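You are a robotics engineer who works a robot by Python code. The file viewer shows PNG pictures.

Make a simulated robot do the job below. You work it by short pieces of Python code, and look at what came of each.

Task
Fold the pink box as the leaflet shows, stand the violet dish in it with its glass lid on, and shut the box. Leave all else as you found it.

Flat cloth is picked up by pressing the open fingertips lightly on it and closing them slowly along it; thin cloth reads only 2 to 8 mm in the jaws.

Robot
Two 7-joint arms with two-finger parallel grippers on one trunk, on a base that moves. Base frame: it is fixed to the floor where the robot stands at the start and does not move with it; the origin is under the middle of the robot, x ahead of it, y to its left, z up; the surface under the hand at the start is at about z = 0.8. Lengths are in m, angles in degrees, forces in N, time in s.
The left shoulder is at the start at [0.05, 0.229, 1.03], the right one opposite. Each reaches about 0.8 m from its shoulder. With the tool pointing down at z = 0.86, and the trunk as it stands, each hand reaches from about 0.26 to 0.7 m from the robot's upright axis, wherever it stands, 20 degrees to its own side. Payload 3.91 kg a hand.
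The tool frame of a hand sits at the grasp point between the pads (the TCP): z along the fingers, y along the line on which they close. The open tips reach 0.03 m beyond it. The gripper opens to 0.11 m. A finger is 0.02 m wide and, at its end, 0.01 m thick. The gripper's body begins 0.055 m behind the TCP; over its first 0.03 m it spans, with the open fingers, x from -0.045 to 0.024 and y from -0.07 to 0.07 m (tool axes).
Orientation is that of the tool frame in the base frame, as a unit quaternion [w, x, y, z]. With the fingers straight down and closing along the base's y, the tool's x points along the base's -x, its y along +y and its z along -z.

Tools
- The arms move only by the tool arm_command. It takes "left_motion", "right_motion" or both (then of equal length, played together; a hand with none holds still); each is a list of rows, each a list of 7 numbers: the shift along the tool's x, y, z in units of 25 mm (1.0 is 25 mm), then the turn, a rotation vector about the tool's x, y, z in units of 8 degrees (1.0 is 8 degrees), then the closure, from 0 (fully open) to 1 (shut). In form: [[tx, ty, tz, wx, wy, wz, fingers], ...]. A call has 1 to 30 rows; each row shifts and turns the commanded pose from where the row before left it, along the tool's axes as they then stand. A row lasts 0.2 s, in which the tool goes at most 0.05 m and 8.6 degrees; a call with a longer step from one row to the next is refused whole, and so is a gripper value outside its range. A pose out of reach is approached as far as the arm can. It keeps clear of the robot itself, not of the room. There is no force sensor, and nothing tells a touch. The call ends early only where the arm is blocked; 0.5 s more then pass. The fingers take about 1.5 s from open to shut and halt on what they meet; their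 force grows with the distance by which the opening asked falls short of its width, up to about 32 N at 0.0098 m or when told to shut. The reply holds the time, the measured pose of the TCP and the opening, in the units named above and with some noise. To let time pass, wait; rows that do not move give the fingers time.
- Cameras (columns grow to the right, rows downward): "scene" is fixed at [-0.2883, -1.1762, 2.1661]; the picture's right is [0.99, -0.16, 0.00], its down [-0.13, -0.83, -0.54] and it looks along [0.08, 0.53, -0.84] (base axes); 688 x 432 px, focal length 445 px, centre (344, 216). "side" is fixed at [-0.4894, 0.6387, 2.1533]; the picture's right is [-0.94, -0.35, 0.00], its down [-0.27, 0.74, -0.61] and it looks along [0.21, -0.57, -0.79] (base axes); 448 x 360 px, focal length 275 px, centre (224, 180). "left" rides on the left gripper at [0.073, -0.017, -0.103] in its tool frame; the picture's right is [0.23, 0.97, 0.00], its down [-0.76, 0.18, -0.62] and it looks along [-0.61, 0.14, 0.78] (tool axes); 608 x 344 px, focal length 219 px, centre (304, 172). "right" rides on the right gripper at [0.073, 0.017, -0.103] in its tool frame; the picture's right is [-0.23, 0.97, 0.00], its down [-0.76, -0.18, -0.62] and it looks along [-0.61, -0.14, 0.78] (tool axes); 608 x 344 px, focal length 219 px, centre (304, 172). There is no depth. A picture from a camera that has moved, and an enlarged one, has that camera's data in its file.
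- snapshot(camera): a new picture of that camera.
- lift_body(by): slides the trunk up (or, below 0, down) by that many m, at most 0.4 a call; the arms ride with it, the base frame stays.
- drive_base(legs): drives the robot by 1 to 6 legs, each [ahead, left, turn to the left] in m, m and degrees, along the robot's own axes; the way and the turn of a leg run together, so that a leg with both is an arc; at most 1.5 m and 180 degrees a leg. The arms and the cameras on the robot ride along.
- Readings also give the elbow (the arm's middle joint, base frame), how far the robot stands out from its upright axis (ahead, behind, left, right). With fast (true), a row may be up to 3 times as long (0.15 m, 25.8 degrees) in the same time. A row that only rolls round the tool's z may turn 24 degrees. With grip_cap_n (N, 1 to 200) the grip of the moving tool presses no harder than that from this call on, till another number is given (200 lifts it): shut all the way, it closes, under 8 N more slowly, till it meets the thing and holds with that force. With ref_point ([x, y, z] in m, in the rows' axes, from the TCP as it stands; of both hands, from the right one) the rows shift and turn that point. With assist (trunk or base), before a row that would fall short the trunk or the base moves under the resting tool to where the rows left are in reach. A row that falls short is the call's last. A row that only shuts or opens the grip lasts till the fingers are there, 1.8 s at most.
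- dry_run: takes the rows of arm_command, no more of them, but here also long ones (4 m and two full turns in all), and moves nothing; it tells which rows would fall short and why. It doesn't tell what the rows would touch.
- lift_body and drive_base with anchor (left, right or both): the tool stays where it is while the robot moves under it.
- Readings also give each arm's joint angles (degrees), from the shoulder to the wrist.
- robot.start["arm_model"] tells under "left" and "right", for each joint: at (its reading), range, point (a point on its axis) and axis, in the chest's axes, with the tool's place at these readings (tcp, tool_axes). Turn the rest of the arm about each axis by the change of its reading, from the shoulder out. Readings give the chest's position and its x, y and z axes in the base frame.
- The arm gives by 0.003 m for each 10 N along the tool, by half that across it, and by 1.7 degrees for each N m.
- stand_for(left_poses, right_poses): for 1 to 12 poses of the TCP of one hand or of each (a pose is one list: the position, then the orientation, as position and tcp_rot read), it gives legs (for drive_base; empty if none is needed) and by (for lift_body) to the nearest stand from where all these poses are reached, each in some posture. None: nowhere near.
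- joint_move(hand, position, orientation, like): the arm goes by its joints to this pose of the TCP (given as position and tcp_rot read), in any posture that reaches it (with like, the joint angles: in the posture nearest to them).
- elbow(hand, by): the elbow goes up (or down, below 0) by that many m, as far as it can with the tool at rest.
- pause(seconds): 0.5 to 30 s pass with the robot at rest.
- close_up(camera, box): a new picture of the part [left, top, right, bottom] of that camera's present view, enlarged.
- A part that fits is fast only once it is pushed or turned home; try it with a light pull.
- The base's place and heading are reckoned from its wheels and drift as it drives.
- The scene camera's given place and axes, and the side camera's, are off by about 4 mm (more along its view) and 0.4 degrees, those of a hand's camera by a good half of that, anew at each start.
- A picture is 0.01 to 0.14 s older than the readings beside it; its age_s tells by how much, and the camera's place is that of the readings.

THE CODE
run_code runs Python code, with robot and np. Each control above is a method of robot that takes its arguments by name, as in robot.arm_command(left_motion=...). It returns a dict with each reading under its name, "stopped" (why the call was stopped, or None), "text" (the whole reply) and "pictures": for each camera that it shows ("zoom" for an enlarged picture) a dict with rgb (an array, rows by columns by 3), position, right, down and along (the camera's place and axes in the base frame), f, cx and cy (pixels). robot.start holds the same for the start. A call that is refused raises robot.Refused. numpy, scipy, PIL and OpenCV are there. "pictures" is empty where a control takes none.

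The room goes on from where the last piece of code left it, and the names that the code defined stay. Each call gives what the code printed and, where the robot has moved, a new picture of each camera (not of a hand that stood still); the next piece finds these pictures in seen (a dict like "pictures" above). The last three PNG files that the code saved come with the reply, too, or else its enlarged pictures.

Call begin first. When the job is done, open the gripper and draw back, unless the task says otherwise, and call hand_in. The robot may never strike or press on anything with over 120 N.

Request:
begin()

```text
The code runs in /workdir/runs/start0.
clock: 0.0
left_position: [0.5281, 0.2064, 1.0353]
left_tcp_rot: [0.001, -0.001, 1.0, 0.0]
left_finger_gap: 0.1101
left_joint angles: [103.0, 31.6, -73.8, 71.9, 93.9, -115.2, 42.8]
left_elbow: [0.3156, 0.374, 1.0958]
right_position: [0.3704, -0.1903, 0.9516]
right_tcp_rot: [0.0, 0.0, 1.0, 0.001]
right_finger_gap: 0.11
right_joint angles: [82.8, 46.9, -58.5, 119.6, -81.0, 115.2, -106.7]
right_elbow: [0.2747, -0.4436, 1.0112]
trunk travel left (down, up): [-0.25, 0.253]
robot x, y, heading: [-0.0026, 0.0004, -0.2]
stands out: [0.577, 0.295, 0.445, 0.513]
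chest position: [0.0004, 0.0005, 1.0299]
chest axes: [[1.0, 0.0, 0.0], [0.0, 1.0, 0.0], [0.0, 0.0, 1.0]]
at 0 s; pictures: scene, right, left, side
```

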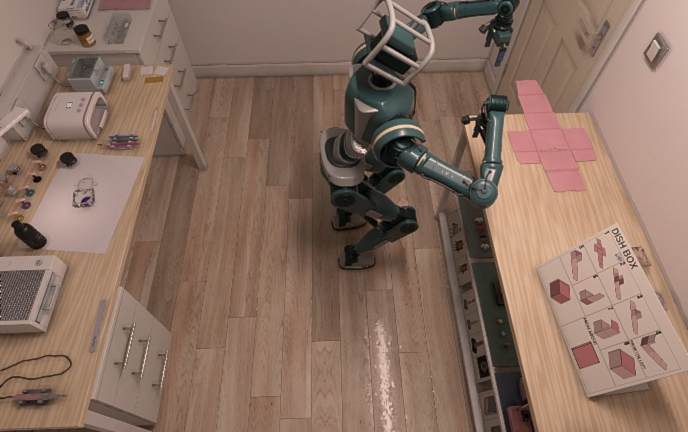

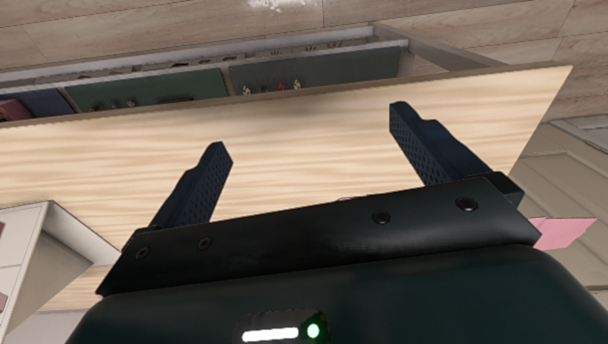

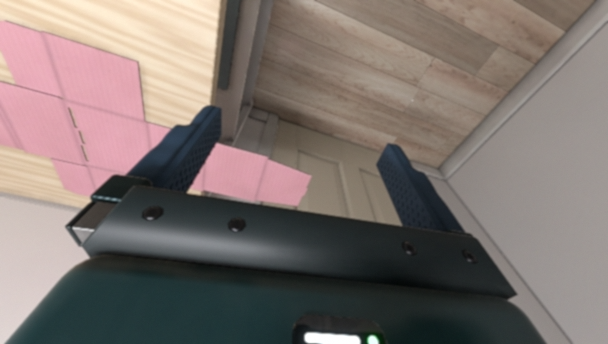

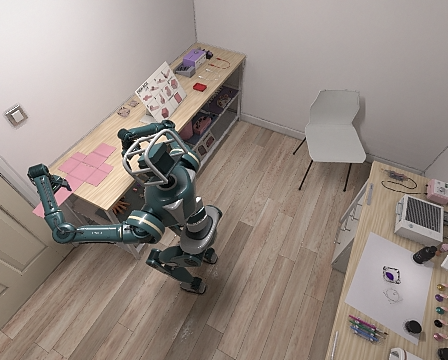

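```python
import time, json
from PIL import Image
print(robot.start.keys())
print(robot.start['arm_model'])
def zoom(cam, box, name):
    r=robot.close_up(camera=cam, box=box)
    p=r['pictures']['zoom']
    Image.fromarray(p['rgb']).save(name)
    print(name,p['rgb'].shape,{k:v for k,v in p.items() if k!='rgb'})
    return p
z1=zoom('scene',[530,215,688,405],'a.png')
z2=zoom('scene',[490,70,620,200],'b.png')
z3=zoom('scene',[0,130,160,260],'c.png')
```

```text
dict_keys(['stopped', 'text', 'clock', 'left_position', 'left_tcp_rot', 'left_finger_gap', 'left_joint angles', 'left_elbow', 'right_position', 'right_tcp_rot', 'right_finger_gap', 'right_joint angles', 'right_elbow', 'trunk travel left (down, up)', 'robot x, y, heading', 'stands out', 'chest position', 'chest axes', 'pictures', 'arm_model'])
{'left': {'at': [103.0, 31.62, -73.81, 71.87, 93.92, -115.17, 42.78], 'range': [[-66.0, 170.0], [-23.0, 147.0], [-147.0, 147.0], [2.0, 144.0], [-164.0, 164.0], [-115.0, 115.0], [-172.0, 172.0]], 'point': [[0.05, 0.1646, 0.0], [0.05, 0.229, 0.0], [0.1272, 0.2778, 0.0178], [0.3158, 0.3752, 0.0671], [0.3927, 0.3313, 0.1092], [0.5283, 0.206, 0.1959], [0.5284, 0.206, 0.1409]], 'axis': [[0.0, -1.0, 0.0], [-0.2249, 0.0, 0.9744], [-0.8297, -0.5243, -0.1915], [0.3584, -0.2374, -0.9029], [-0.6648, 0.614, -0.4254], [-0.6783, -0.7348, -0.0004], [-0.0004, -0.0002, 1.0]], 'slides': [False, False, False, False, False, False, False], 'tcp': [0.5284, 0.2061, 0.0059], 'tool_axes': [[-1.0, -0.0011, -0.0004], [-0.0011, 1.0, 0.0002], [0.0004, 0.0002, -1.0]]}, 'right': {'at': [82.78, 46.89, -58.51, 119.55, -80.97, 115.16, -106.7], 'range': [[-66.0, 170.0], [-23.0, 147.0], [-147.0, 147.0], [2.0, 144.0], [-164.0, 164.0], [-115.0, 115.0], [-172.0, 172.0]], 'point': [[0.05, -0.1646, 0.0], [0.05, -0.229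, 0.0], [0.1131, -0.2969, -0.008], [0.2738, -0.4437, -0.0178], [0.3173, -0.3674, 0.0258], [0.3704, -0.1905, 0.1125], [0.3704, -0.1905, 0.0575]], 'axis': [[0.0, -1.0, 0.0], [-0.1258, 0.0, -0.9921], [0.678, -0.73, -0.0859], [-0.2711, -0.357, 0.8939], [0.2599, 0.867, 0.4251], [-0.9578, 0.2873, -0.0002], [0.0002, -0.0001, -1.0]], 'slides': [False, False, False, False, False, False, False], 'tcp': [0.3704, -0.1905, -0.0775], 'tool_axes': [[-1.0, -0.0001, -0.0002], [-0.0001, 1.0, -0.0001], [0.0002, -0.0001, -1.0]]}}
a.png (432, 688, 3) {'position': array([-0.2883, -1.1762,  2.1661]), 'right': array([ 0.9878, -0.1556,  0.    ]), 'down': array([-0.1314, -0.8343, -0.5355]), 'along': array([ 0.0833,  0.529 , -0.8445]), 'f': 1011.9, 'cx': -94.1, 'cy': 2.3, 'age_s': 0.038}
b.png (432, 688, 3) {'position': array([-0.2883, -1.1762,  2.1661]), 'right': array([ 0.9878, -0.1556,  0.    ]), 'down': array([-0.1314, -0.8343, -0.5355]), 'along': array([ 0.0833,  0.529 , -0.8445]), 'f': 1478.9, 'cx': -357.2, 'cy': 485.2, 'age_s': 0.038}
c.png (432, 688, 3) {'position': array([-0.2883, -1.1762,  2.1661]), 'right': array([ 0.9878, -0.1556,  0.    ]), 'down': array([-0.1314, -0.8343, -0.5355]), 'along': array([ 0.0833,  0.529 , -0.8445]), 'f': 1478.9, 'cx': 1143.1, 'cy': 285.8, 'age_s': 0.038}
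at 0 s; pictures: a.png, b.png, c.png
```

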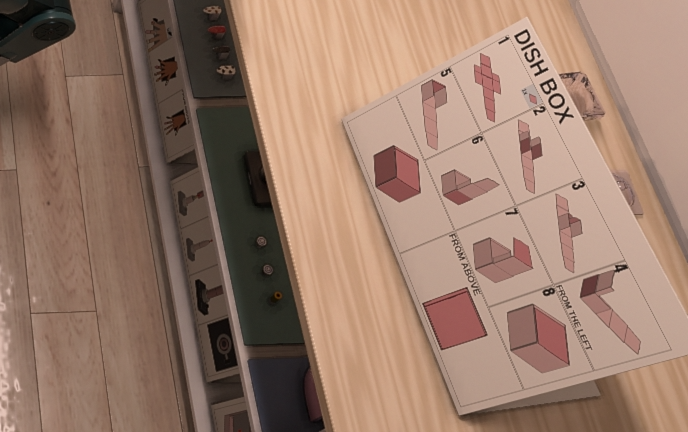

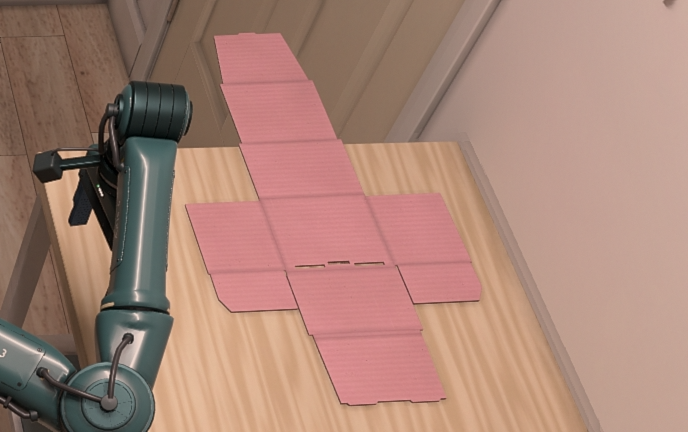

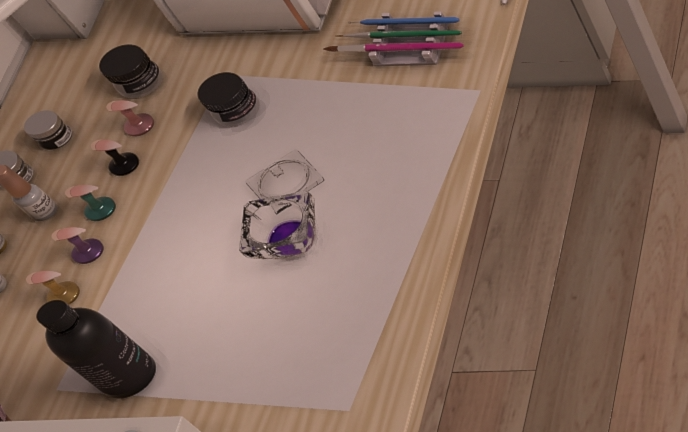

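```python
import cv2
def rect_zoom(cam, box):
    r=robot.close_up(camera=cam, box=box); return r['pictures']['zoom']
# stitch scene zooms x6
def mosaic(cam, box, W=688,H=432, k=6):
    l,t,r,b=box
    w,h=W/k,H/k
    out=np.zeros((int((b-t)*k),int((r-l)*k),3),np.uint8)
    base=robot.snapshot(camera=cam)['pictures'][cam]
    y=t
    while y<b:
        x=l
        while x<r:
            x0=min(x,W-w); y0=min(y,H-h)
            p=rect_zoom(cam,[int(x0),int(y0),int(x0+w),int(y0+h)])
            s=p['f']/base['f']
            # map
            M=np.array([[k/s,0,(base['cx']-p['cx']/s-l)*k],[0,k/s,(base['cy']-p['cy']/s-t)*k]])
            im=cv2.warpAffine(p['rgb'],M,(out.shape[1],out.shape[0]),flags=cv2.INTER_CUBIC)
            m=cv2.warpAffine(np.ones(p['rgb'].shape[:2],np.uint8),M,(out.shape[1],out.shape[0]),flags=cv2.INTER_NEAREST)
            m=cv2.erode(m,np.ones((5,5),np.uint8))
            out[m>0]=im[m>0]
            x+=w-6
        y+=h-6
    return out
m=mosaic('scene',[530,215,688,405])
src=np.float32([[528,18],[720,400],[460,414],[343,118]])
# in a.png coordinates -> scene coordinates
def a2s(p): return np.array([(p[0]+94.1)/1011.9*445+344,(p[1]-2.3)/1011.9*445+216])
src=np.float32([ (a2s(p)-[530,215])*6 for p in [[528,18],[700,356],[460,414],[343,118]]])
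Hm=cv2.getPerspectiveTransform(src,np.float32([[0,0],[1400,0],[1400,1000],[0,1000]]))
Image.fromarray(cv2.warpPerspective(m,Hm,(1400,1000),flags=cv2.INTER_CUBIC)).save('a.png')
Image.fromarray(mosaic('scene',[500,70,610,200])).save('b.png')
z=zoom('side',[110,40,230,135],'c.png')
```

```text
c.png (360, 448, 3) {'position': array([-0.4894,  0.6387,  2.1533]), 'right': array([-0.9384, -0.3456,  0.    ]), 'down': array([-0.2744,  0.745 , -0.608 ]), 'along': array([ 0.2101, -0.5705, -0.794 ]), 'f': 1025.4, 'cx': 425.6, 'cy': 525.3, 'age_s': 0.099}
at 0 s; pictures: a.png, b.png, c.png
```

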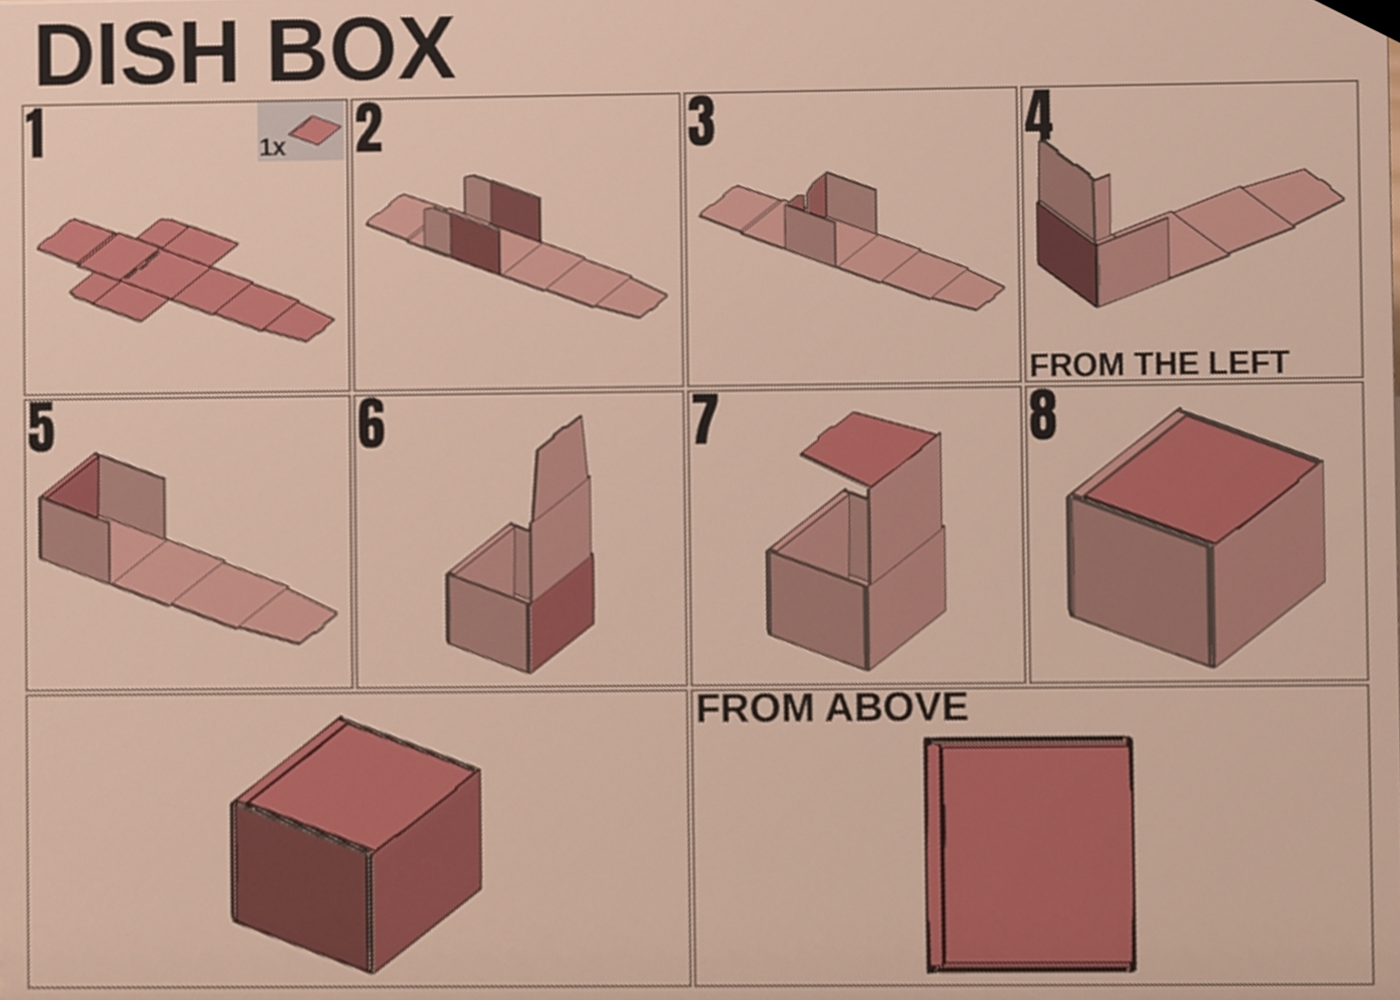

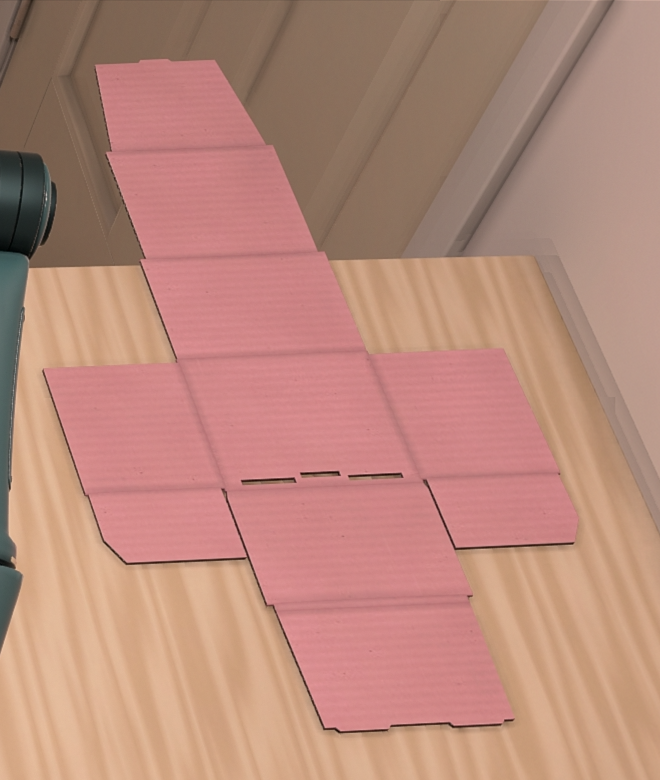

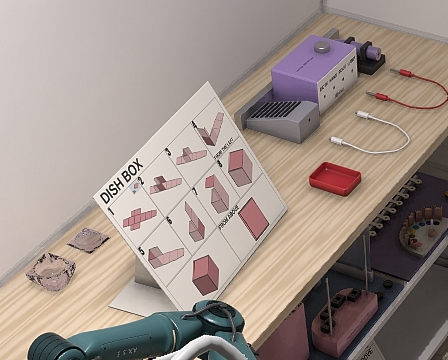

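```python
z=zoom('side',[105,90,165,135],'a.png')
z=zoom('side',[365,255,425,310],'b.png')
z=zoom('scene',[40,160,130,225],'c.png')
```

```text
a.png (360, 448, 3) {'position': array([-0.4894,  0.6387,  2.1533]), 'right': array([-0.9384, -0.3456,  0.    ]), 'down': array([-0.2744,  0.745 , -0.608 ]), 'along': array([ 0.2101, -0.5705, -0.794 ]), 'f': 2050.7, 'cx': 888.5, 'cy': 684.0, 'age_s': 0.099}
b.png (360, 448, 3) {'position': array([-0.4894,  0.6387,  2.1533]), 'right': array([-0.9384, -0.3456,  0.    ]), 'down': array([-0.2744,  0.745 , -0.608 ]), 'along': array([ 0.2101, -0.5705, -0.794 ]), 'f': 1797.7, 'cx': -895.3, 'cy': -490.9, 'age_s': 0.099}
c.png (432, 688, 3) {'position': array([-0.2883, -1.1762,  2.1661]), 'right': array([ 0.9878, -0.1556,  0.    ]), 'down': array([-0.1314, -0.8343, -0.5355]), 'along': array([ 0.0833,  0.529 , -0.8445]), 'f': 2957.9, 'cx': 2065.4, 'cy': 372.2, 'age_s': 0.038}
at 0 s; pictures: a.png, b.png, c.png
```

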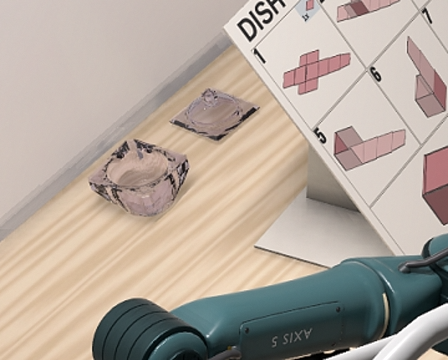

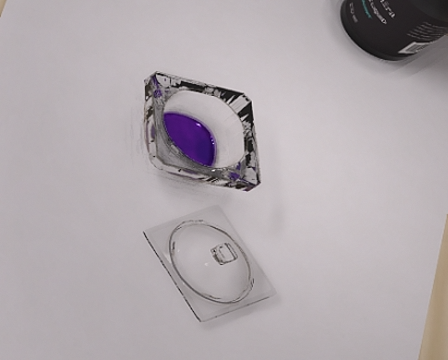

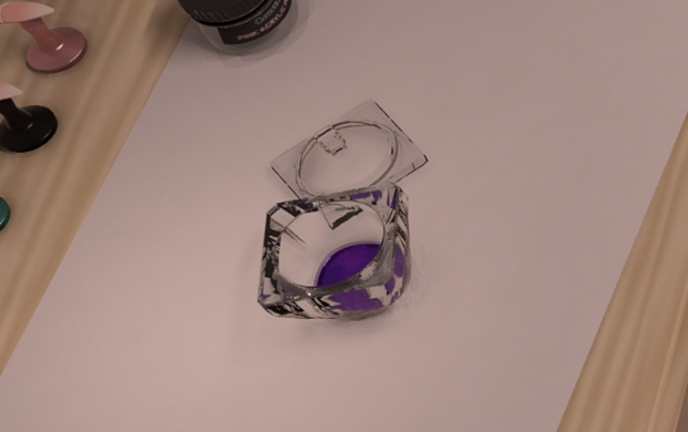

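```python
from scipy.spatial.transform import Rotation as Rot
np.set_printoptions(precision=4,suppress=True,linewidth=160)
def ray(p,u,v):
    d=np.array(p['along'])+np.array(p['right'])*(u-p['cx'])/p['f']+np.array(p['down'])*(v-p['cy'])/p['f']
    return np.array(p['position']),d/np.linalg.norm(d)
def onz(p,u,v,z):
    o,d=ray(p,u,v); return o+d*(z-o[2])/d[2]
def proj(p,X):
    X=np.array(X,float)-p['position']
    z=X@p['along']
    return np.stack([p['cx']+p['f']*(X@p['right'])/z,p['cy']+p['f']*(X@p['down'])/z],-1)
def tri(obs):
    A=np.zeros((3,3));b=np.zeros(3)
    rs=[ray(*o) for o in obs]
    for o,d in rs:
        M=np.eye(3)-np.outer(d,d);A+=M;b+=M@o
    X=np.linalg.solve(A,b)
    return X,[round(float(np.linalg.norm(np.cross(X-o,d))),4) for o,d in rs]
sc=robot.start['pictures']['scene']; sd=robot.start['pictures']['side']
pts={'tuckL':(96,66),'tuckR':(215,61),'lidL':(106,153),'lidR':(273,146),'backL':(140,260),'backR':(324,252),'baseBL':(177,361),'baseBR':(369,353),'nearTopB':(43,369),'farTopB':(503,349),
'nearTopF':(85,494),'farTopF':(560,473),'baseFL':(224,489),'baseFR':(426,480),'earN':(126,563),'earN2':(245,558),'earF':(456,547),'earF2':(574,543),'frontL':(267,604),'frontR':(472,596),'innerL':(323,728),'innerR':(514,719),'tab1a':(340,732),'tab1b':(388,730),'tab2a':(453,726),'tab2b':(503,724),'slot1a':(242,482),'slot1b':(295,480),'slot2a':(301,474),'slot2b':(339,473),'slot3a':(348,477),'slot3b':(402,475),'tableFar':(537,256),'tableEnd':(30,267)}
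for k,(u,v) in pts.items(): print(k,onz(sc,500+u/6,70+v/6,0.803))
z=zoom('side',[25,135,125,220],'a.png')
z=zoom('scene',[455,100,555,170],'b.png')
```

```text
tuckL [0.7209 0.2667 0.803 ]
tuckR [0.811 0.258 0.803]
lidL [0.6946 0.1766 0.803 ]
lidR [0.8179 0.1646 0.803 ]
backL [0.6792 0.0693 0.803 ]
backR [0.8111 0.0565 0.803 ]
baseBL [ 0.6687 -0.0267  0.803 ]
baseBR [ 0.8025 -0.0402  0.803 ]
nearTopB [ 0.575  -0.0194  0.803 ]
farTopB [ 0.8955 -0.0511  0.803 ]
nearTopF [ 0.5635 -0.1309  0.803 ]
farTopF [ 0.8837 -0.1628  0.803 ]
baseFL [ 0.6564 -0.1411  0.803 ]
baseFR [ 0.7926 -0.1547  0.803 ]
earN [ 0.5689 -0.1912  0.803 ]
earN2 [ 0.6473 -0.1993  0.803 ]
earF [ 0.7876 -0.212   0.803 ]
earF2 [ 0.8656 -0.2209  0.803 ]
frontL [ 0.6465 -0.2377  0.803 ]
frontR [ 0.7802 -0.2521  0.803 ]
innerL [ 0.6424 -0.3366  0.803 ]
innerR [ 0.7637 -0.3487  0.803 ]
tab1a [ 0.6517 -0.3412  0.803 ]
tab1b [ 0.682  -0.3444  0.803 ]
tab2a [ 0.7236 -0.3478  0.803 ]
tab2b [ 0.7552 -0.3513  0.803 ]
slot1a [ 0.6706 -0.1372  0.803 ]
slot1b [ 0.7062 -0.1411  0.803 ]
slot2a [ 0.7123 -0.1367  0.803 ]
slot2b [ 0.7377 -0.1398  0.803 ]
slot3a [ 0.7422 -0.1441  0.803 ]
slot3b [ 0.7786 -0.148   0.803 ]
tableFar [0.9586 0.0293 0.803 ]
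tableEnd [0.5998 0.0749 0.803 ]
a.png (360, 448, 3) {'position': array([-0.4894,  0.6387,  2.1533]), 'right': array([-0.9384, -0.3456,  0.    ]), 'down': array([-0.2744,  0.745 , -0.608 ]), 'along': array([ 0.2101, -0.5705, -0.794 ]), 'f': 1163.2, 'cx': 855.1, 'cy': 190.6, 'age_s': 0.099}
b.png (432, 688, 3) {'position': array([-0.2883, -1.1762,  2.1661]), 'right': array([ 0.9878, -0.1556,  0.    ]), 'down': array([-0.1314, -0.8343, -0.5355]), 'along': array([ 0.0833,  0.529 , -0.8445]), 'f': 2746.6, 'cx': -649.6, 'cy': 715.9, 'age_s': 0.038}
at 0 s; pictures: a.png, b.png
```

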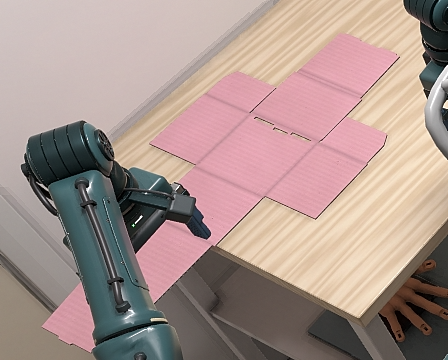

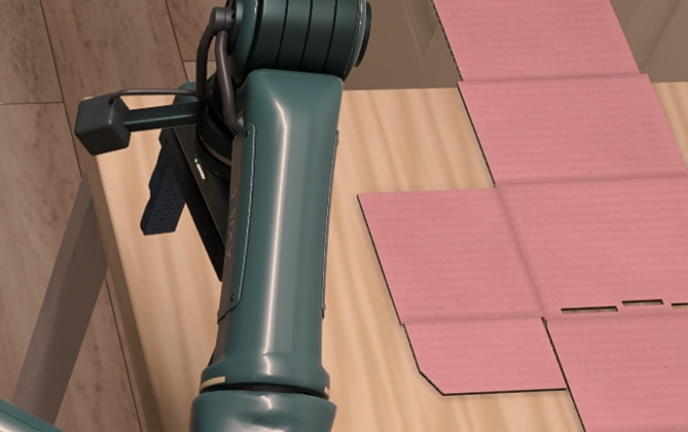

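```python
zs=rect_zoom('side',[25,135,125,220])
def S(k): u,v=pts[k]; return (sc,500+u/6,70+v/6)
for k,uv in {'nearTopB':(316,219),'farTopB':(149,143),'baseBL':(265,196),'baseBR':(194,164),'tuckL':(95,353),'tuckR':(41,327),'innerL':(399,55),'innerR':(339,33),'earN':(387,134)}.items():
    print(k,*tri([S(k),(zs,*uv)]))
zb=rect_zoom('scene',[455,100,555,170])
print('table corner',tri([(zb,70,90),(zs,358,320)]))
def mos2(cam,box):
    W,H={'scene':(688,432),'side':(448,360),'left':(608,344),'right':(608,344)}[cam]
    return mosaic(cam,box,W,H)
Image.fromarray(mos2('side',[25,135,125,225])).save('a.png')
m=mosaic('scene',[530,215,688,405])
w=cv2.warpPerspective(m,Hm*np.array([[1.6],[1.6],[1]]),(2240,1600),flags=cv2.INTER_CUBIC)
Image.fromarray(w[130:1120,:1120]).save('b.png');Image.fromarray(w[130:1120,1090:]).save('c.png')
```

```text
nearTopB [ 0.5773 -0.017   0.8006] [0.0007, 0.0007]
farTopB [ 0.899  -0.0486  0.8012] [0.0015, 0.0015]
baseBL [ 0.6706 -0.0253  0.8021] [0.001, 0.001]
baseBR [ 0.8059 -0.0381  0.8022] [0.0022, 0.0022]
tuckL [0.7209 0.2681 0.8005] [0.0015, 0.0015]
tuckR [0.8143 0.2616 0.8004] [0.001, 0.001]
innerL [ 0.6462 -0.335   0.8026] [0.0029, 0.0029]
innerR [ 0.7692 -0.3456  0.8   ] [0.0025, 0.0025]
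earN [ 0.5723 -0.1885  0.8005] [0.0016, 0.0016]
table corner (array([0.4173, 0.1061, 0.8024]), [0.003, 0.003])
at 0 s; pictures: a.png, b.png, c.png
```

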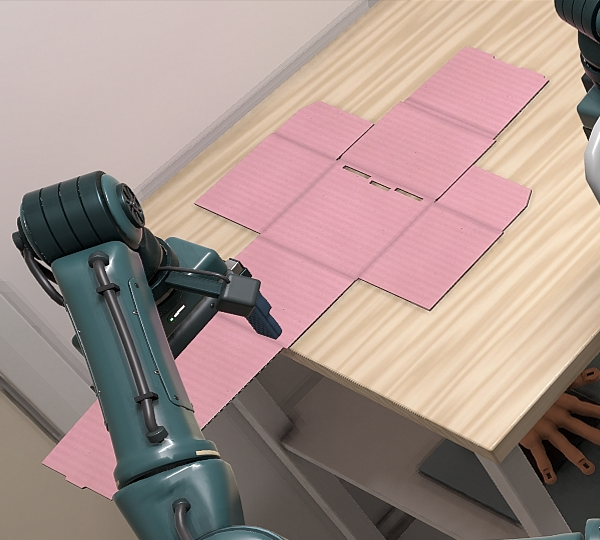

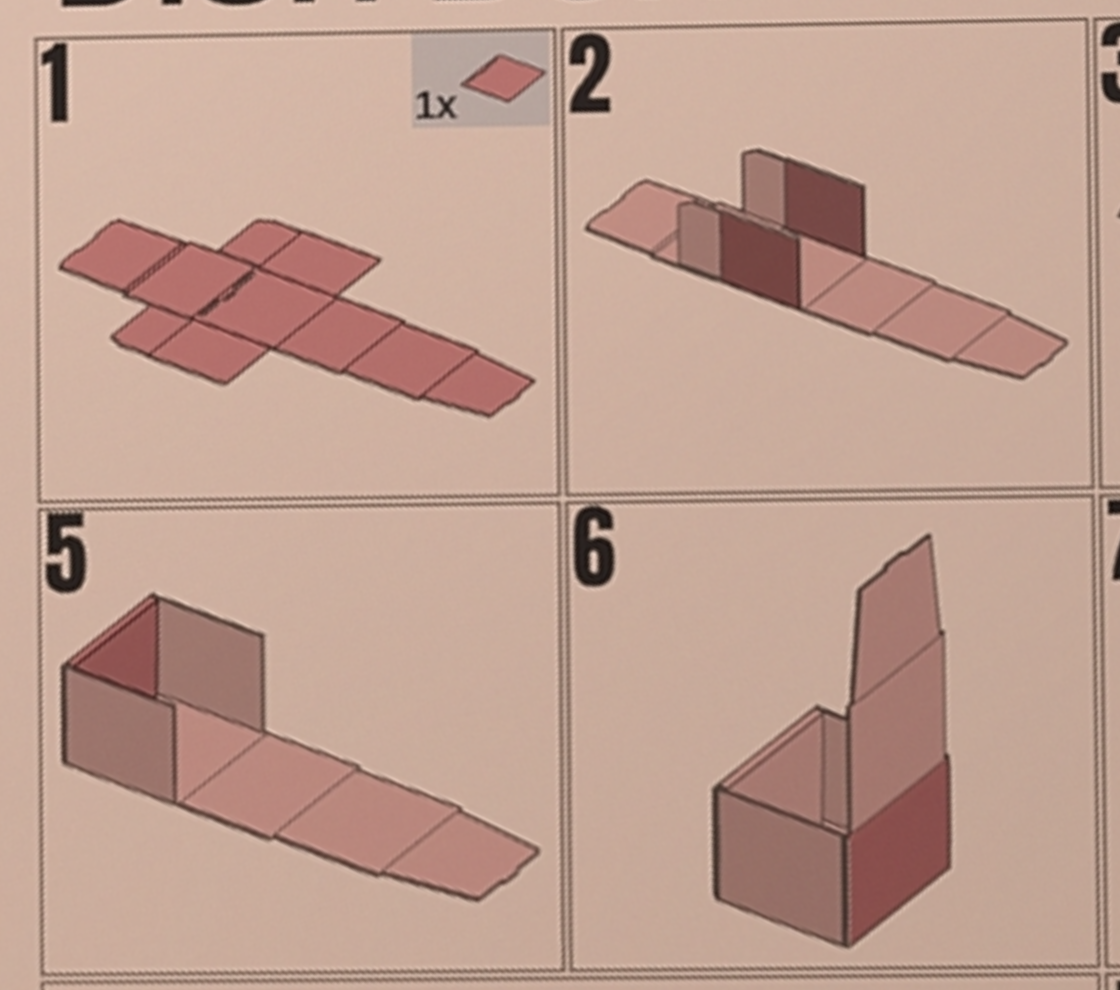

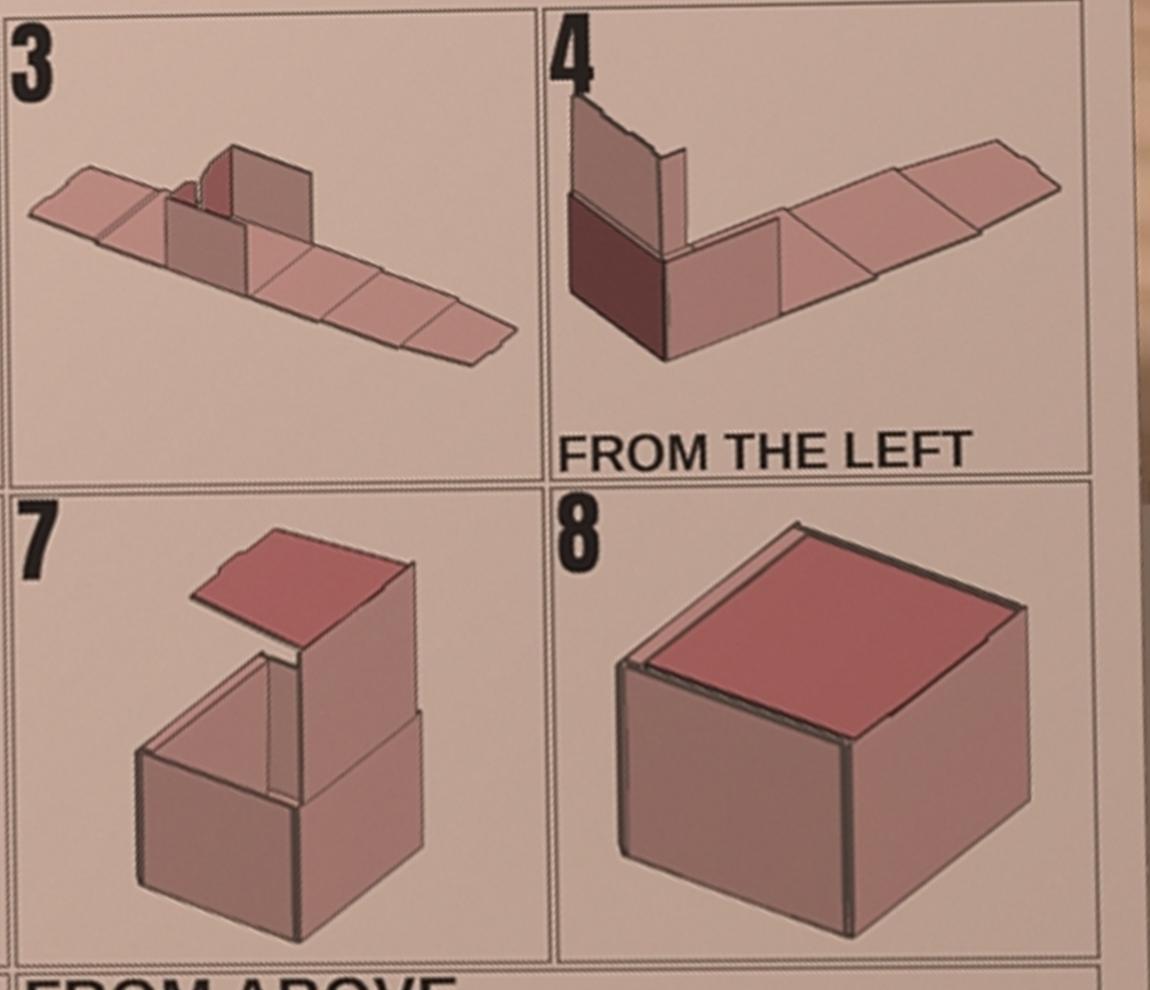

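```python
from scipy.spatial.transform import Slerp
ST={'last':robot.start}
CMD={}
def q2R(q): return Rot.from_quat([q[1],q[2],q[3],q[0]]).as_matrix()
def R2q(R): q=Rot.from_matrix(R).as_quat(); return [float(q[3]),float(q[0]),float(q[1]),float(q[2])]
def meas(h): r=ST['last']; return np.array(r[h+'_position'],float),q2R(r[h+'_tcp_rot'])
def sync(*hs):
    for h in hs or ('left','right'):
        p,R=meas(h); CMD[h]=[p,R,CMD[h][2] if h in CMD else 0.0]
sync()
def upd(r):
    if 'left_position' in r: ST['last']=r
    if r.get('stopped'): print('STOPPED:',r['stopped'])
    return r
def rep(*hs):
    r=ST['last']
    for h in hs or ('left','right'):
        p,R=meas(h)
        print(h,'p',p,'err mm',np.round((p-CMD[h][0])*1000,1),'rot err',np.round(Rot.from_matrix(R@CMD[h][1].T).as_rotvec(degrees=True),1),'z',R[:,2].round(2),'y',R[:,1].round(2),'gap',r[h+'_finger_gap'],'q',r[h+'_joint angles'])
    print('t',r['clock'],'base',r['robot x, y, heading'],'chest',r['chest position'],'out',r['stands out'])
def ori(z,y=None,x=None):
    z=np.array(z,float);z/=np.linalg.norm(z)
    if y is not None:
        y=np.array(y,float);y=y-z*(y@z);y/=np.linalg.norm(y);x=np.cross(y,z)
    else:
        x=np.array(x,float);x=x-z*(x@z);x/=np.linalg.norm(x);y=np.cross(z,x)
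    return np.stack([x,y,z],1)
def rz(a): return Rot.from_euler('z',a,degrees=True).as_matrix()
def rx(a): return Rot.from_euler('x',a,degrees=True).as_matrix()
def ry(a): return Rot.from_euler('y',a,degrees=True).as_matrix()
DOWN=ori([0,0,-1],[0,1,0])
def nsteps(a,b,ds,da):
    return max(1,int(np.ceil(max(np.linalg.norm(b[0]-a[0])/ds,np.degrees(Rot.from_matrix(a[1].T@b[1]).magnitude())/da)-1e-6)))
def interp(a,b,n):
    w=Rot.from_matrix(a[1].T@b[1]).as_rotvec()
    return [[a[0]+(b[0]-a[0])*i/n,a[1]@Rot.from_rotvec(w*i/n).as_matrix(),b[2]] for i in range(1,n+1)]
def torows(a,poses):
    rows=[]
    for b in poses:
        rows.append([*map(float,a[1].T@(b[0]-a[0])/0.025),*map(float,Rot.from_matrix(a[1].T@b[1]).as_rotvec(degrees=True)/8),float(b[2])]);a=b
    return rows
def fill(h,wps):
    out=[];c=CMD[h]
    for w in wps:
        w=list(w)+[None]*(3-len(w))
        c=[np.array(w[0],float) if w[0] is not None else c[0],w[1] if w[1] is not None else c[1],w[2] if w[2] is not None else c[2]];out.append(c)
    return out
def plan(L=None,R=None,ds=0.03,da=7):
    W={h:fill(h,w) for h,w in (('left',L),('right',R)) if w is not None}
    P={h:[] for h in W};cur={h:CMD[h] for h in W}
    for i in range(max(len(w) for w in W.values())):
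        tg={h:W[h][min(i,len(W[h])-1)] for h in W}
        n=max(nsteps(cur[h],tg[h],ds,da) for h in W)
        for h in W: P[h]+=interp(cur[h],tg[h],n);cur[h]=tg[h]
    return P
def go(L=None,R=None,ds=0.03,da=7,**kw):
    P=plan(L,R,ds,da);n=len(next(iter(P.values())))
    for i in range(0,n,30):
        r=upd(robot.arm_command(**{h+'_motion':torows(CMD[h],P[h][i:i+30]) for h in P},**kw))
        for h in P: CMD[h]=list(P[h][i:i+30][-1])
        bad=[h for h in P if np.linalg.norm(meas(h)[0]-CMD[h][0])>0.012]
        if r.get('stopped') or bad or 'short' in r['text']:
            print('!!',r['text']); sync(*P); return False
    return True
def dry(L=None,R=None):
    W={h:fill(h,w) for h,w in (('left',L),('right',R)) if w is not None}
    r=robot.dry_run(**{h+'_motion':torows(CMD[h],W[h]) for h in W}); print(r['text']); return r
def grip(h,g,**kw):
    CMD[h][2]=g; return upd(robot.arm_command(**{h+'_motion':[[0,0,0,0,0,0,float(g)]]},**kw))
def jm(h,p,R,like=None):
    kw={} if like is None else {'like':[float(x) for x in like]}
    r=upd(robot.joint_move(hand=h,position=[float(x) for x in p],orientation=R2q(R),**kw)); CMD[h]=[np.array(p,float),R,CMD[h][2]]
    if np.linalg.norm(meas(h)[0]-CMD[h][0])>0.005: print(r['text']); sync(h)
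    return r
r=upd(robot.lift_body(by=0.15)); print(r['text']); sync(); rep()
```

```text
clock: 2.5
left_position: [0.5281, 0.2068, 1.1855]
left_tcp_rot: [0.001, -0.001, 1.0, 0.0]
left_finger_gap: 0.1101
left_joint angles: [103.0, 31.6, -73.7, 71.8, 93.8, -115.3, 42.7]
left_elbow: [0.3163, 0.3757, 1.2444]
right_position: [0.3707, -0.1901, 1.1025]
right_tcp_rot: [0.0, 0.0, 1.0, 0.001]
right_finger_gap: 0.11
right_joint angles: [82.7, 46.9, -58.4, 119.6, -81.0, 115.3, -106.7]
right_elbow: [0.273, -0.441, 1.161]
trunk travel left (down, up): [-0.4, 0.103]
robot x, y, heading: [-0.0026, 0.0004, -0.2]
stands out: [0.577, 0.295, 0.445, 0.513]
chest position: [-0.0003, 0.0011, 1.1799]
chest axes: [[1.0, 0.0, -0.0002], [0.0, 1.0, 0.0], [0.0002, 0.0, 1.0]]
left p [0.5281 0.2068 1.1855] err mm [0. 0. 0.] rot err [0. 0. 0.] z [ 0.  0. -1.] y [-0.  1. -0.] gap 0.1101 q [103.0, 31.6, -73.7, 71.8, 93.8, -115.3, 42.7]
right p [ 0.3707 -0.1901  1.1025] err mm [0. 0. 0.] rot err [0. 0. 0.] z [ 0.  0. -1.] y [0. 1. 0.] gap 0.11 q [82.7, 46.9, -58.4, 119.6, -81.0, 115.3, -106.7]
t 2.5 base [-0.0026, 0.0004, -0.2] chest [-0.0003, 0.0011, 1.1799] out [0.577, 0.295, 0.445, 0.513]
at 2 s; pictures: scene, right, left, side
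```

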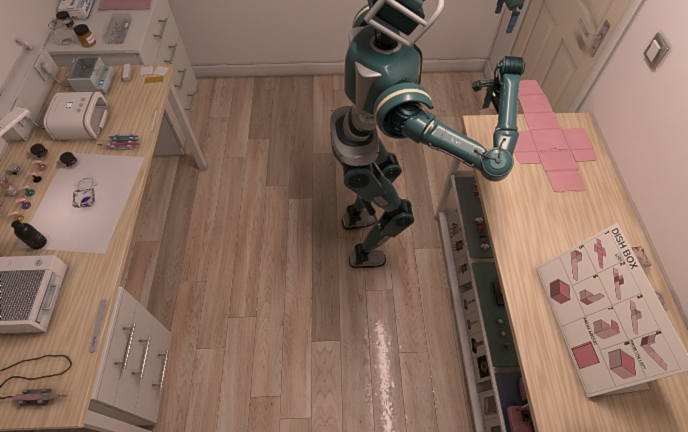

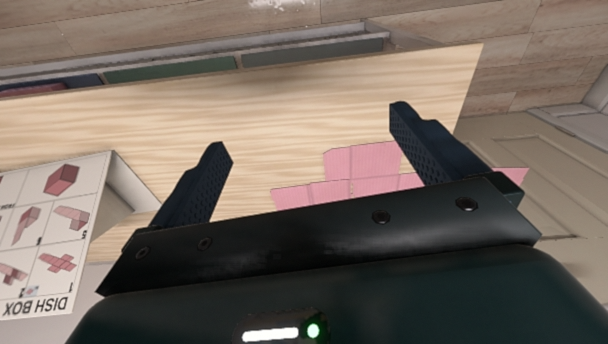

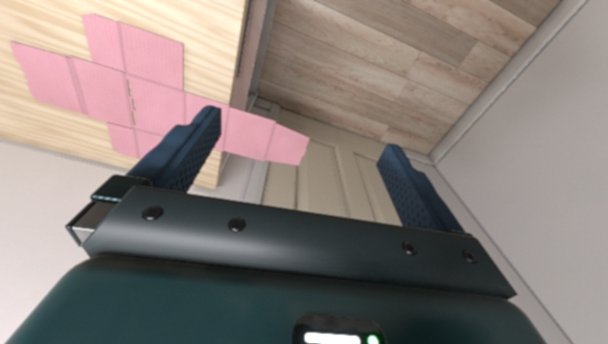

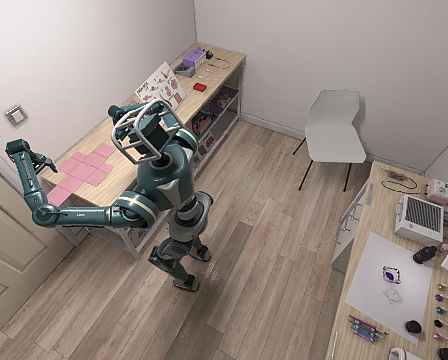

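```python
sc=seen['scene']; sd=seen['side']
zd=rect_zoom('side',[105,90,165,135])
print('dish',onz(zd,140,168,0.85),onz(zd,145,195,0.8),'lid',onz(zd,213,118,0.803))
print('leaflet', onz(sc,537,267,0.8),onz(sc,588,397,0.8),onz(zd,254,246,0.8),tri([(sc,618,223),(sd,135,93)]))
print('table',onz(sc,463,116,0.8),onz(sc,537,431,0.8),onz(sc,591,113,0.8),onz(sc,687,318,0.8))
print('knee',onz(sc,405,213,0.45),onz(sc,405,213,0.5))
from scipy.optimize import least_squares
AM=robot.start['arm_model']
def fk(h,q,full=False):
    m=AM[h];Rc=np.eye(3);t=np.zeros(3);P=[]
    for i in range(7):
        a=np.array(m['axis'][i]);a/=np.linalg.norm(a);p=np.array(m['point'][i])
        P.append(Rc@p+t)
        Ri=Rot.from_rotvec(a*np.radians(q[i]-m['at'][i])).as_matrix()
        t=Rc@(p-Ri@p)+t;Rc=Rc@Ri
    p=Rc@np.array(m['tcp'])+t;R=Rc@np.array(m['tool_axes']).T
    return (p,R,np.array(P)) if full else (p,R)
def chest(): r=ST['last'];return np.array(r['chest position']),np.array(r['chest axes']).T
def ik(h,p,R,q0=None,ch=None,n=12,margin=4,seed=0):
    c,C=ch or chest();p=C.T@(np.array(p)-c);R=C.T@R
    rg=np.array(AM[h]['range']);lo,hi=rg[:,0]+margin,rg[:,1]-margin
    rng=np.random.default_rng(seed);out=[]
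    starts=[np.clip(q0,lo+.01,hi-.01)] if q0 is not None else []
    starts+=[rng.uniform(lo,hi) for _ in range(n)]
    for s in starts:
        def f(q):
            a,A=fk(h,q);return np.r_[(a-p)*1000,Rot.from_matrix(A@R.T).as_rotvec(degrees=True)*3,(q-s)*0.002]
        o=least_squares(f,s,bounds=(lo,hi),max_nfev=60)
        if np.linalg.norm(o.fun[:6])<1.5:
            e=C@fk(h,o.x,True)[2][3]+c;out.append((o.x.round(0),e.round(3)))
    return out
for h in ('left','right'):
    p,R=fk(h,ST['last'][h+'_joint angles']);c,C=chest();print(C@p+c,meas(h)[0])
t=time.time();print(*ik('left',[0.6,0,0.85],DOWN),sep='\n');print(time.time()-t)
z=zoom('left',[120,90,240,200],'a.png');z=zoom('right',[370,90,500,200],'b.png');z=zoom('scene',[455,45,545,130],'c.png')
```

```text
dish [ 0.7745 -0.6459  0.85  ] [ 0.7945 -0.66    0.8   ] lid [ 0.7935 -0.7894  0.803 ]
leaflet [ 0.4607 -0.6244  0.8   ] [ 0.4466 -1.042   0.8   ] [ 0.6498 -0.6301  0.8   ] (array([ 0.6087, -0.6295,  1.0555]), [0.0005, 0.0005])
table [0.4229 0.0969 0.8   ] [ 0.2667 -1.1039  0.8   ] [0.9668 0.0291 0.8   ] [ 0.8622 -0.8685  0.8   ]
knee [ 0.1598 -0.1287  0.45  ] [ 0.1468 -0.1592  0.5   ]
[0.5282 0.2076 1.1862] [0.5281 0.2068 1.1855]
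[ 0.3699 -0.1898  1.1023] [ 0.3707 -0.1901  1.1025]
(array([  78.,  -19., -119.,    8.,  113.,  -75.,   26.]), array([0.329, 0.113, 1.109]))
(array([  74.,  -19.,  -60.,    8., -127.,   79., -154.]), array([0.329, 0.113, 1.109]))
(array([  75.,  -18.,  -75.,    8., -111.,   78., -154.]), array([0.329, 0.113, 1.109]))
(array([  75.,  -18.,  -79.,    8., -108.,   78., -154.]), array([0.329, 0.113, 1.109]))
(array([ 74., -19., -57.,   8.,  51., -79.,  26.]), array([0.329, 0.114, 1.109]))
(array([ 74., -19., -60.,   8.,  53., -79.,  26.]), array([0.329, 0.113, 1.109]))
(array([ 73., -19., -55.,   8.,  48., -79.,  26.]), array([0.329, 0.114, 1.109]))
2.0551908016204834
a.png (344, 608, 3) {'position': array([0.4548, 0.1889, 1.2876]), 'right': array([-0.2282,  0.9736,  0.0005]), 'down': array([0.7614, 0.1781, 0.6232]), 'along': array([ 0.6067,  0.1426, -0.782 ]), 'f': 685.0, 'cx': 691.8, 'cy': 256.4, 'age_s': 0.035}
b.png (344, 608, 3) {'position': array([ 0.298 , -0.1743,  1.205 ]), 'right': array([ 0.229 ,  0.9735, -0.0003]), 'down': array([ 0.7601, -0.1786,  0.6248]), 'along': array([ 0.6082, -0.1433, -0.7808]), 'f': 685.0, 'cx': -105.7, 'cy': 256.4, 'age_s': 0.034}
c.png (432, 688, 3) {'position': array([-0.2883, -1.1762,  2.1661]), 'right': array([ 0.9878, -0.1556,  0.    ]), 'down': array([-0.1314, -0.8343, -0.5355]), 'along': array([ 0.0833,  0.529 , -0.8445]), 'f': 2261.9, 'cx': -448.8, 'cy': 869.1, 'age_s': 0.053}
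at 2 s; pictures: a.png, b.png, c.png
```

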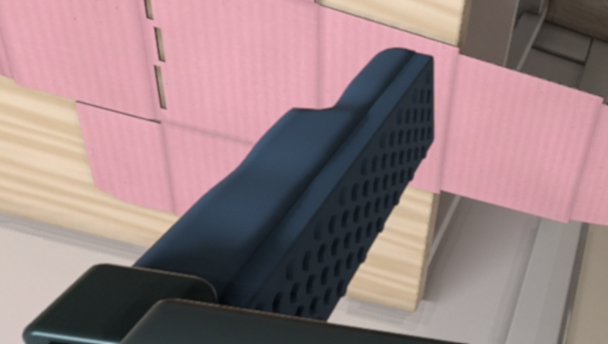

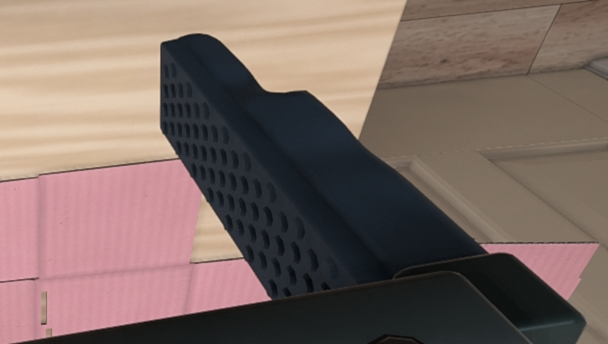

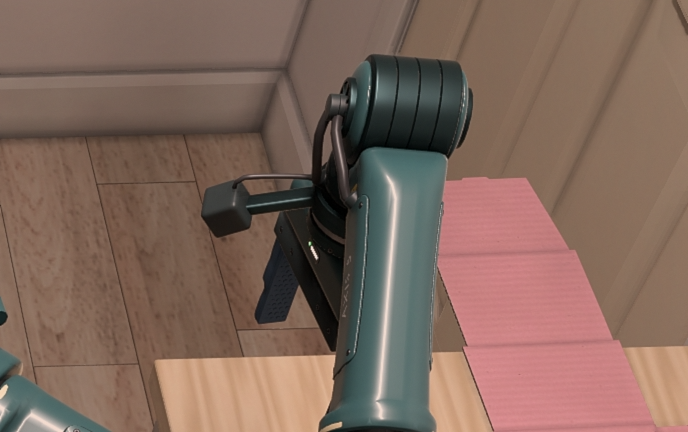

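```python
r=upd(robot.drive_base(legs=[[0.12,-0.07,-7]])); sync(); rep()
T=rz(-7)
print(*ik('left',[0.66,-0.03,0.97],T@ry(-15)@DOWN,ST['last']['left_joint angles'],n=3),sep='\n')
dry(L=[([0.66,-0.03,0.97],T@ry(-15)@DOWN)],R=[([0.42,-0.42,1.02],T@DOWN)])
```

```text
left p [0.6632 0.0607 1.1847] err mm [0. 0. 0.] rot err [0. 0. 0.] z [-0. -0. -1.] y [ 0.12  0.99 -0.  ] gap 0.1101 q [103.0, 31.5, -73.7, 71.7, 93.8, -115.3, 42.7]
right p [ 0.4566 -0.3136  1.1027] err mm [0. 0. 0.] rot err [0. 0. 0.] z [ 0. -0. -1.] y [0.13 0.99 0.  ] gap 0.11 q [82.8, 46.8, -58.4, 119.5, -80.9, 115.3, -106.7]
t 4.1 base [0.1125, -0.079, -7.4] chest [0.1139, -0.0784, 1.179] out [0.577, 0.295, 0.445, 0.513]
(array([ 82.,  30., -83.,  92.,  70., -85.,  62.]), array([0.482, 0.247, 1.142]))
(array([ 123.,   14., -143.,   92.,  113.,  -43.,   61.]), array([0.463, 0.17 , 1.329]))
every row is in reach
at 4 s; pictures: scene, right, left, side
```

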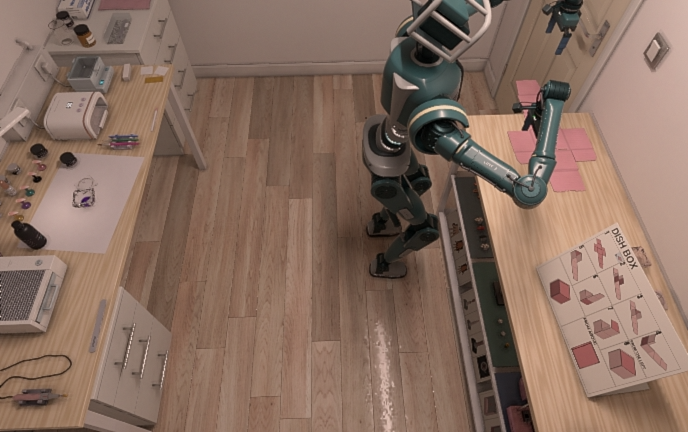

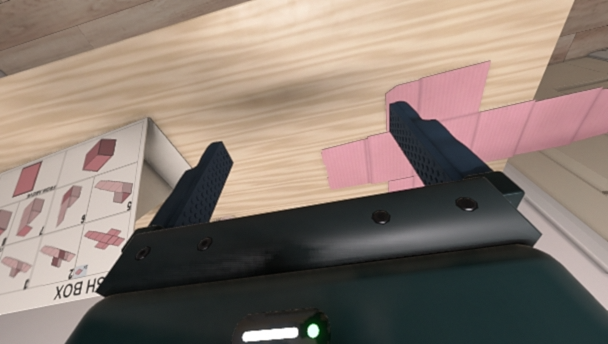

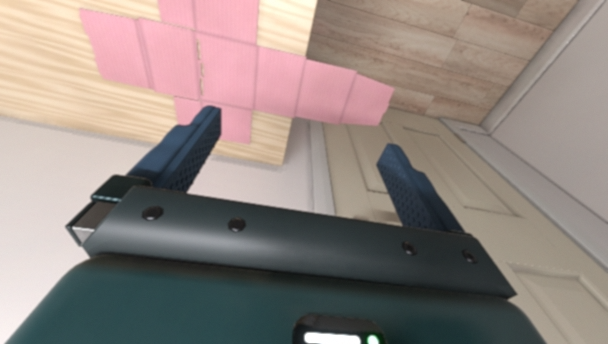

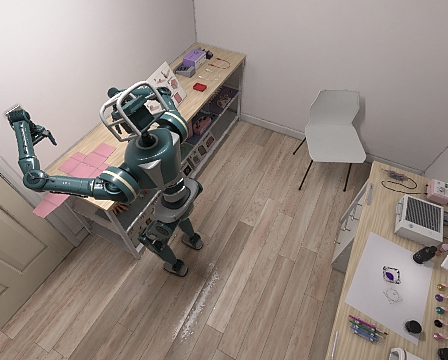

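```python
go(L=[([0.66,-0.09,0.98],T@DOWN)],R=[([0.40,-0.40,1.0],T@DOWN)]); rep()
def snap(cam): return robot.snapshot(camera=cam)['pictures'][cam]
def vz(cam,X,half,name=None,minw=0):
    "zoom on world point X with half-size in m; returns picture"
    p=snap(cam);uv=proj(p,X);d=(np.array(X)-p['position'])@p['along'];H,W=p['rgb'].shape[:2]
    hw=max(half*p['f']/d,W/12.0*0.6);hh=hw*H/W
    hw=min(hw,W/2);hh=min(hh,H/2)
    u=np.clip(uv[0],hw,W-hw);v=np.clip(uv[1],hh,H-hh)
    z=rect_zoom(cam,[int(round(u-hw)),int(round(v-hh)),int(round(u+hw)),int(round(v+hh))])
    if name: Image.fromarray(z['rgb']).save(name)
    return z
def bigpic(cam,box,k=4):
    W,H={'scene':(688,432),'side':(448,360),'left':(608,344),'right':(608,344)}[cam]
    l,t,r,b=[int(x) for x in box];base=snap(cam);w,h=int(W/k),int(H/k)
    out=np.zeros(((b-t)*k,(r-l)*k,3),np.uint8)
    for y in range(t,b,h-4):
        for x in range(l,r,w-4):
            x0=max(0,min(x,W-w));y0=max(0,min(y,H-h))
            p=rect_zoom(cam,[x0,y0,x0+w,y0+h]);s=p['f']/base['f']
            M=np.array([[k/s,0,(base['cx']-p['cx']/s-l)*k],[0,k/s,(base['cy']-p['cy']/s-t)*k]])
            M[:,2]+=0.5*k/s-0.5
            im=cv2.warpAffine(p['rgb'],M,(out.shape[1],out.shape[0]),flags=cv2.INTER_LINEAR,borderMode=cv2.BORDER_REPLICATE)
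            m=cv2.warpAffine(np.ones(p['rgb'].shape[:2],np.uint8),M,(out.shape[1],out.shape[0]),flags=cv2.INTER_NEAREST)
            out[m>0]=im[m>0]
    q=dict(base);q.update(rgb=out,f=base['f']*k,cx=(base['cx']-l)*k,cy=(base['cy']-t)*k);return q
def save(p,name): Image.fromarray(p['rgb'] if isinstance(p,dict) else p).save(name)
t=time.time();P1=bigpic('left',[60,0,580,220],3);save(P1,'a.png');print(time.time()-t)
```

```text
left p [ 0.6619 -0.0902  0.9788] err mm [ 1.9 -0.2 -1.2] rot err [ 0.  -0.  -0.1] z [ 0.  0. -1.] y [0.12 0.99 0.  ] gap 0.1101 q [88.6, 14.8, -91.3, 69.2, 89.3, -88.1, 54.6]
right p [ 0.4    -0.4005  1.0012] err mm [ 0.  -0.5  1.2] rot err [-0.  -0.1 -0.2] z [ 0. -0. -1.] y [0.13 0.99 0.  ] gap 0.11 q [73.9, 75.3, -71.6, 133.3, -91.1, 94.8, -122.7]
t 6.4 base [0.113, -0.0793, -7.4] chest [0.1138, -0.0783, 1.1876] out [0.593, 0.295, 0.351, 0.588]
3.5474143028259277
at 6 s; pictures: scene, right, left, side, a.png
```

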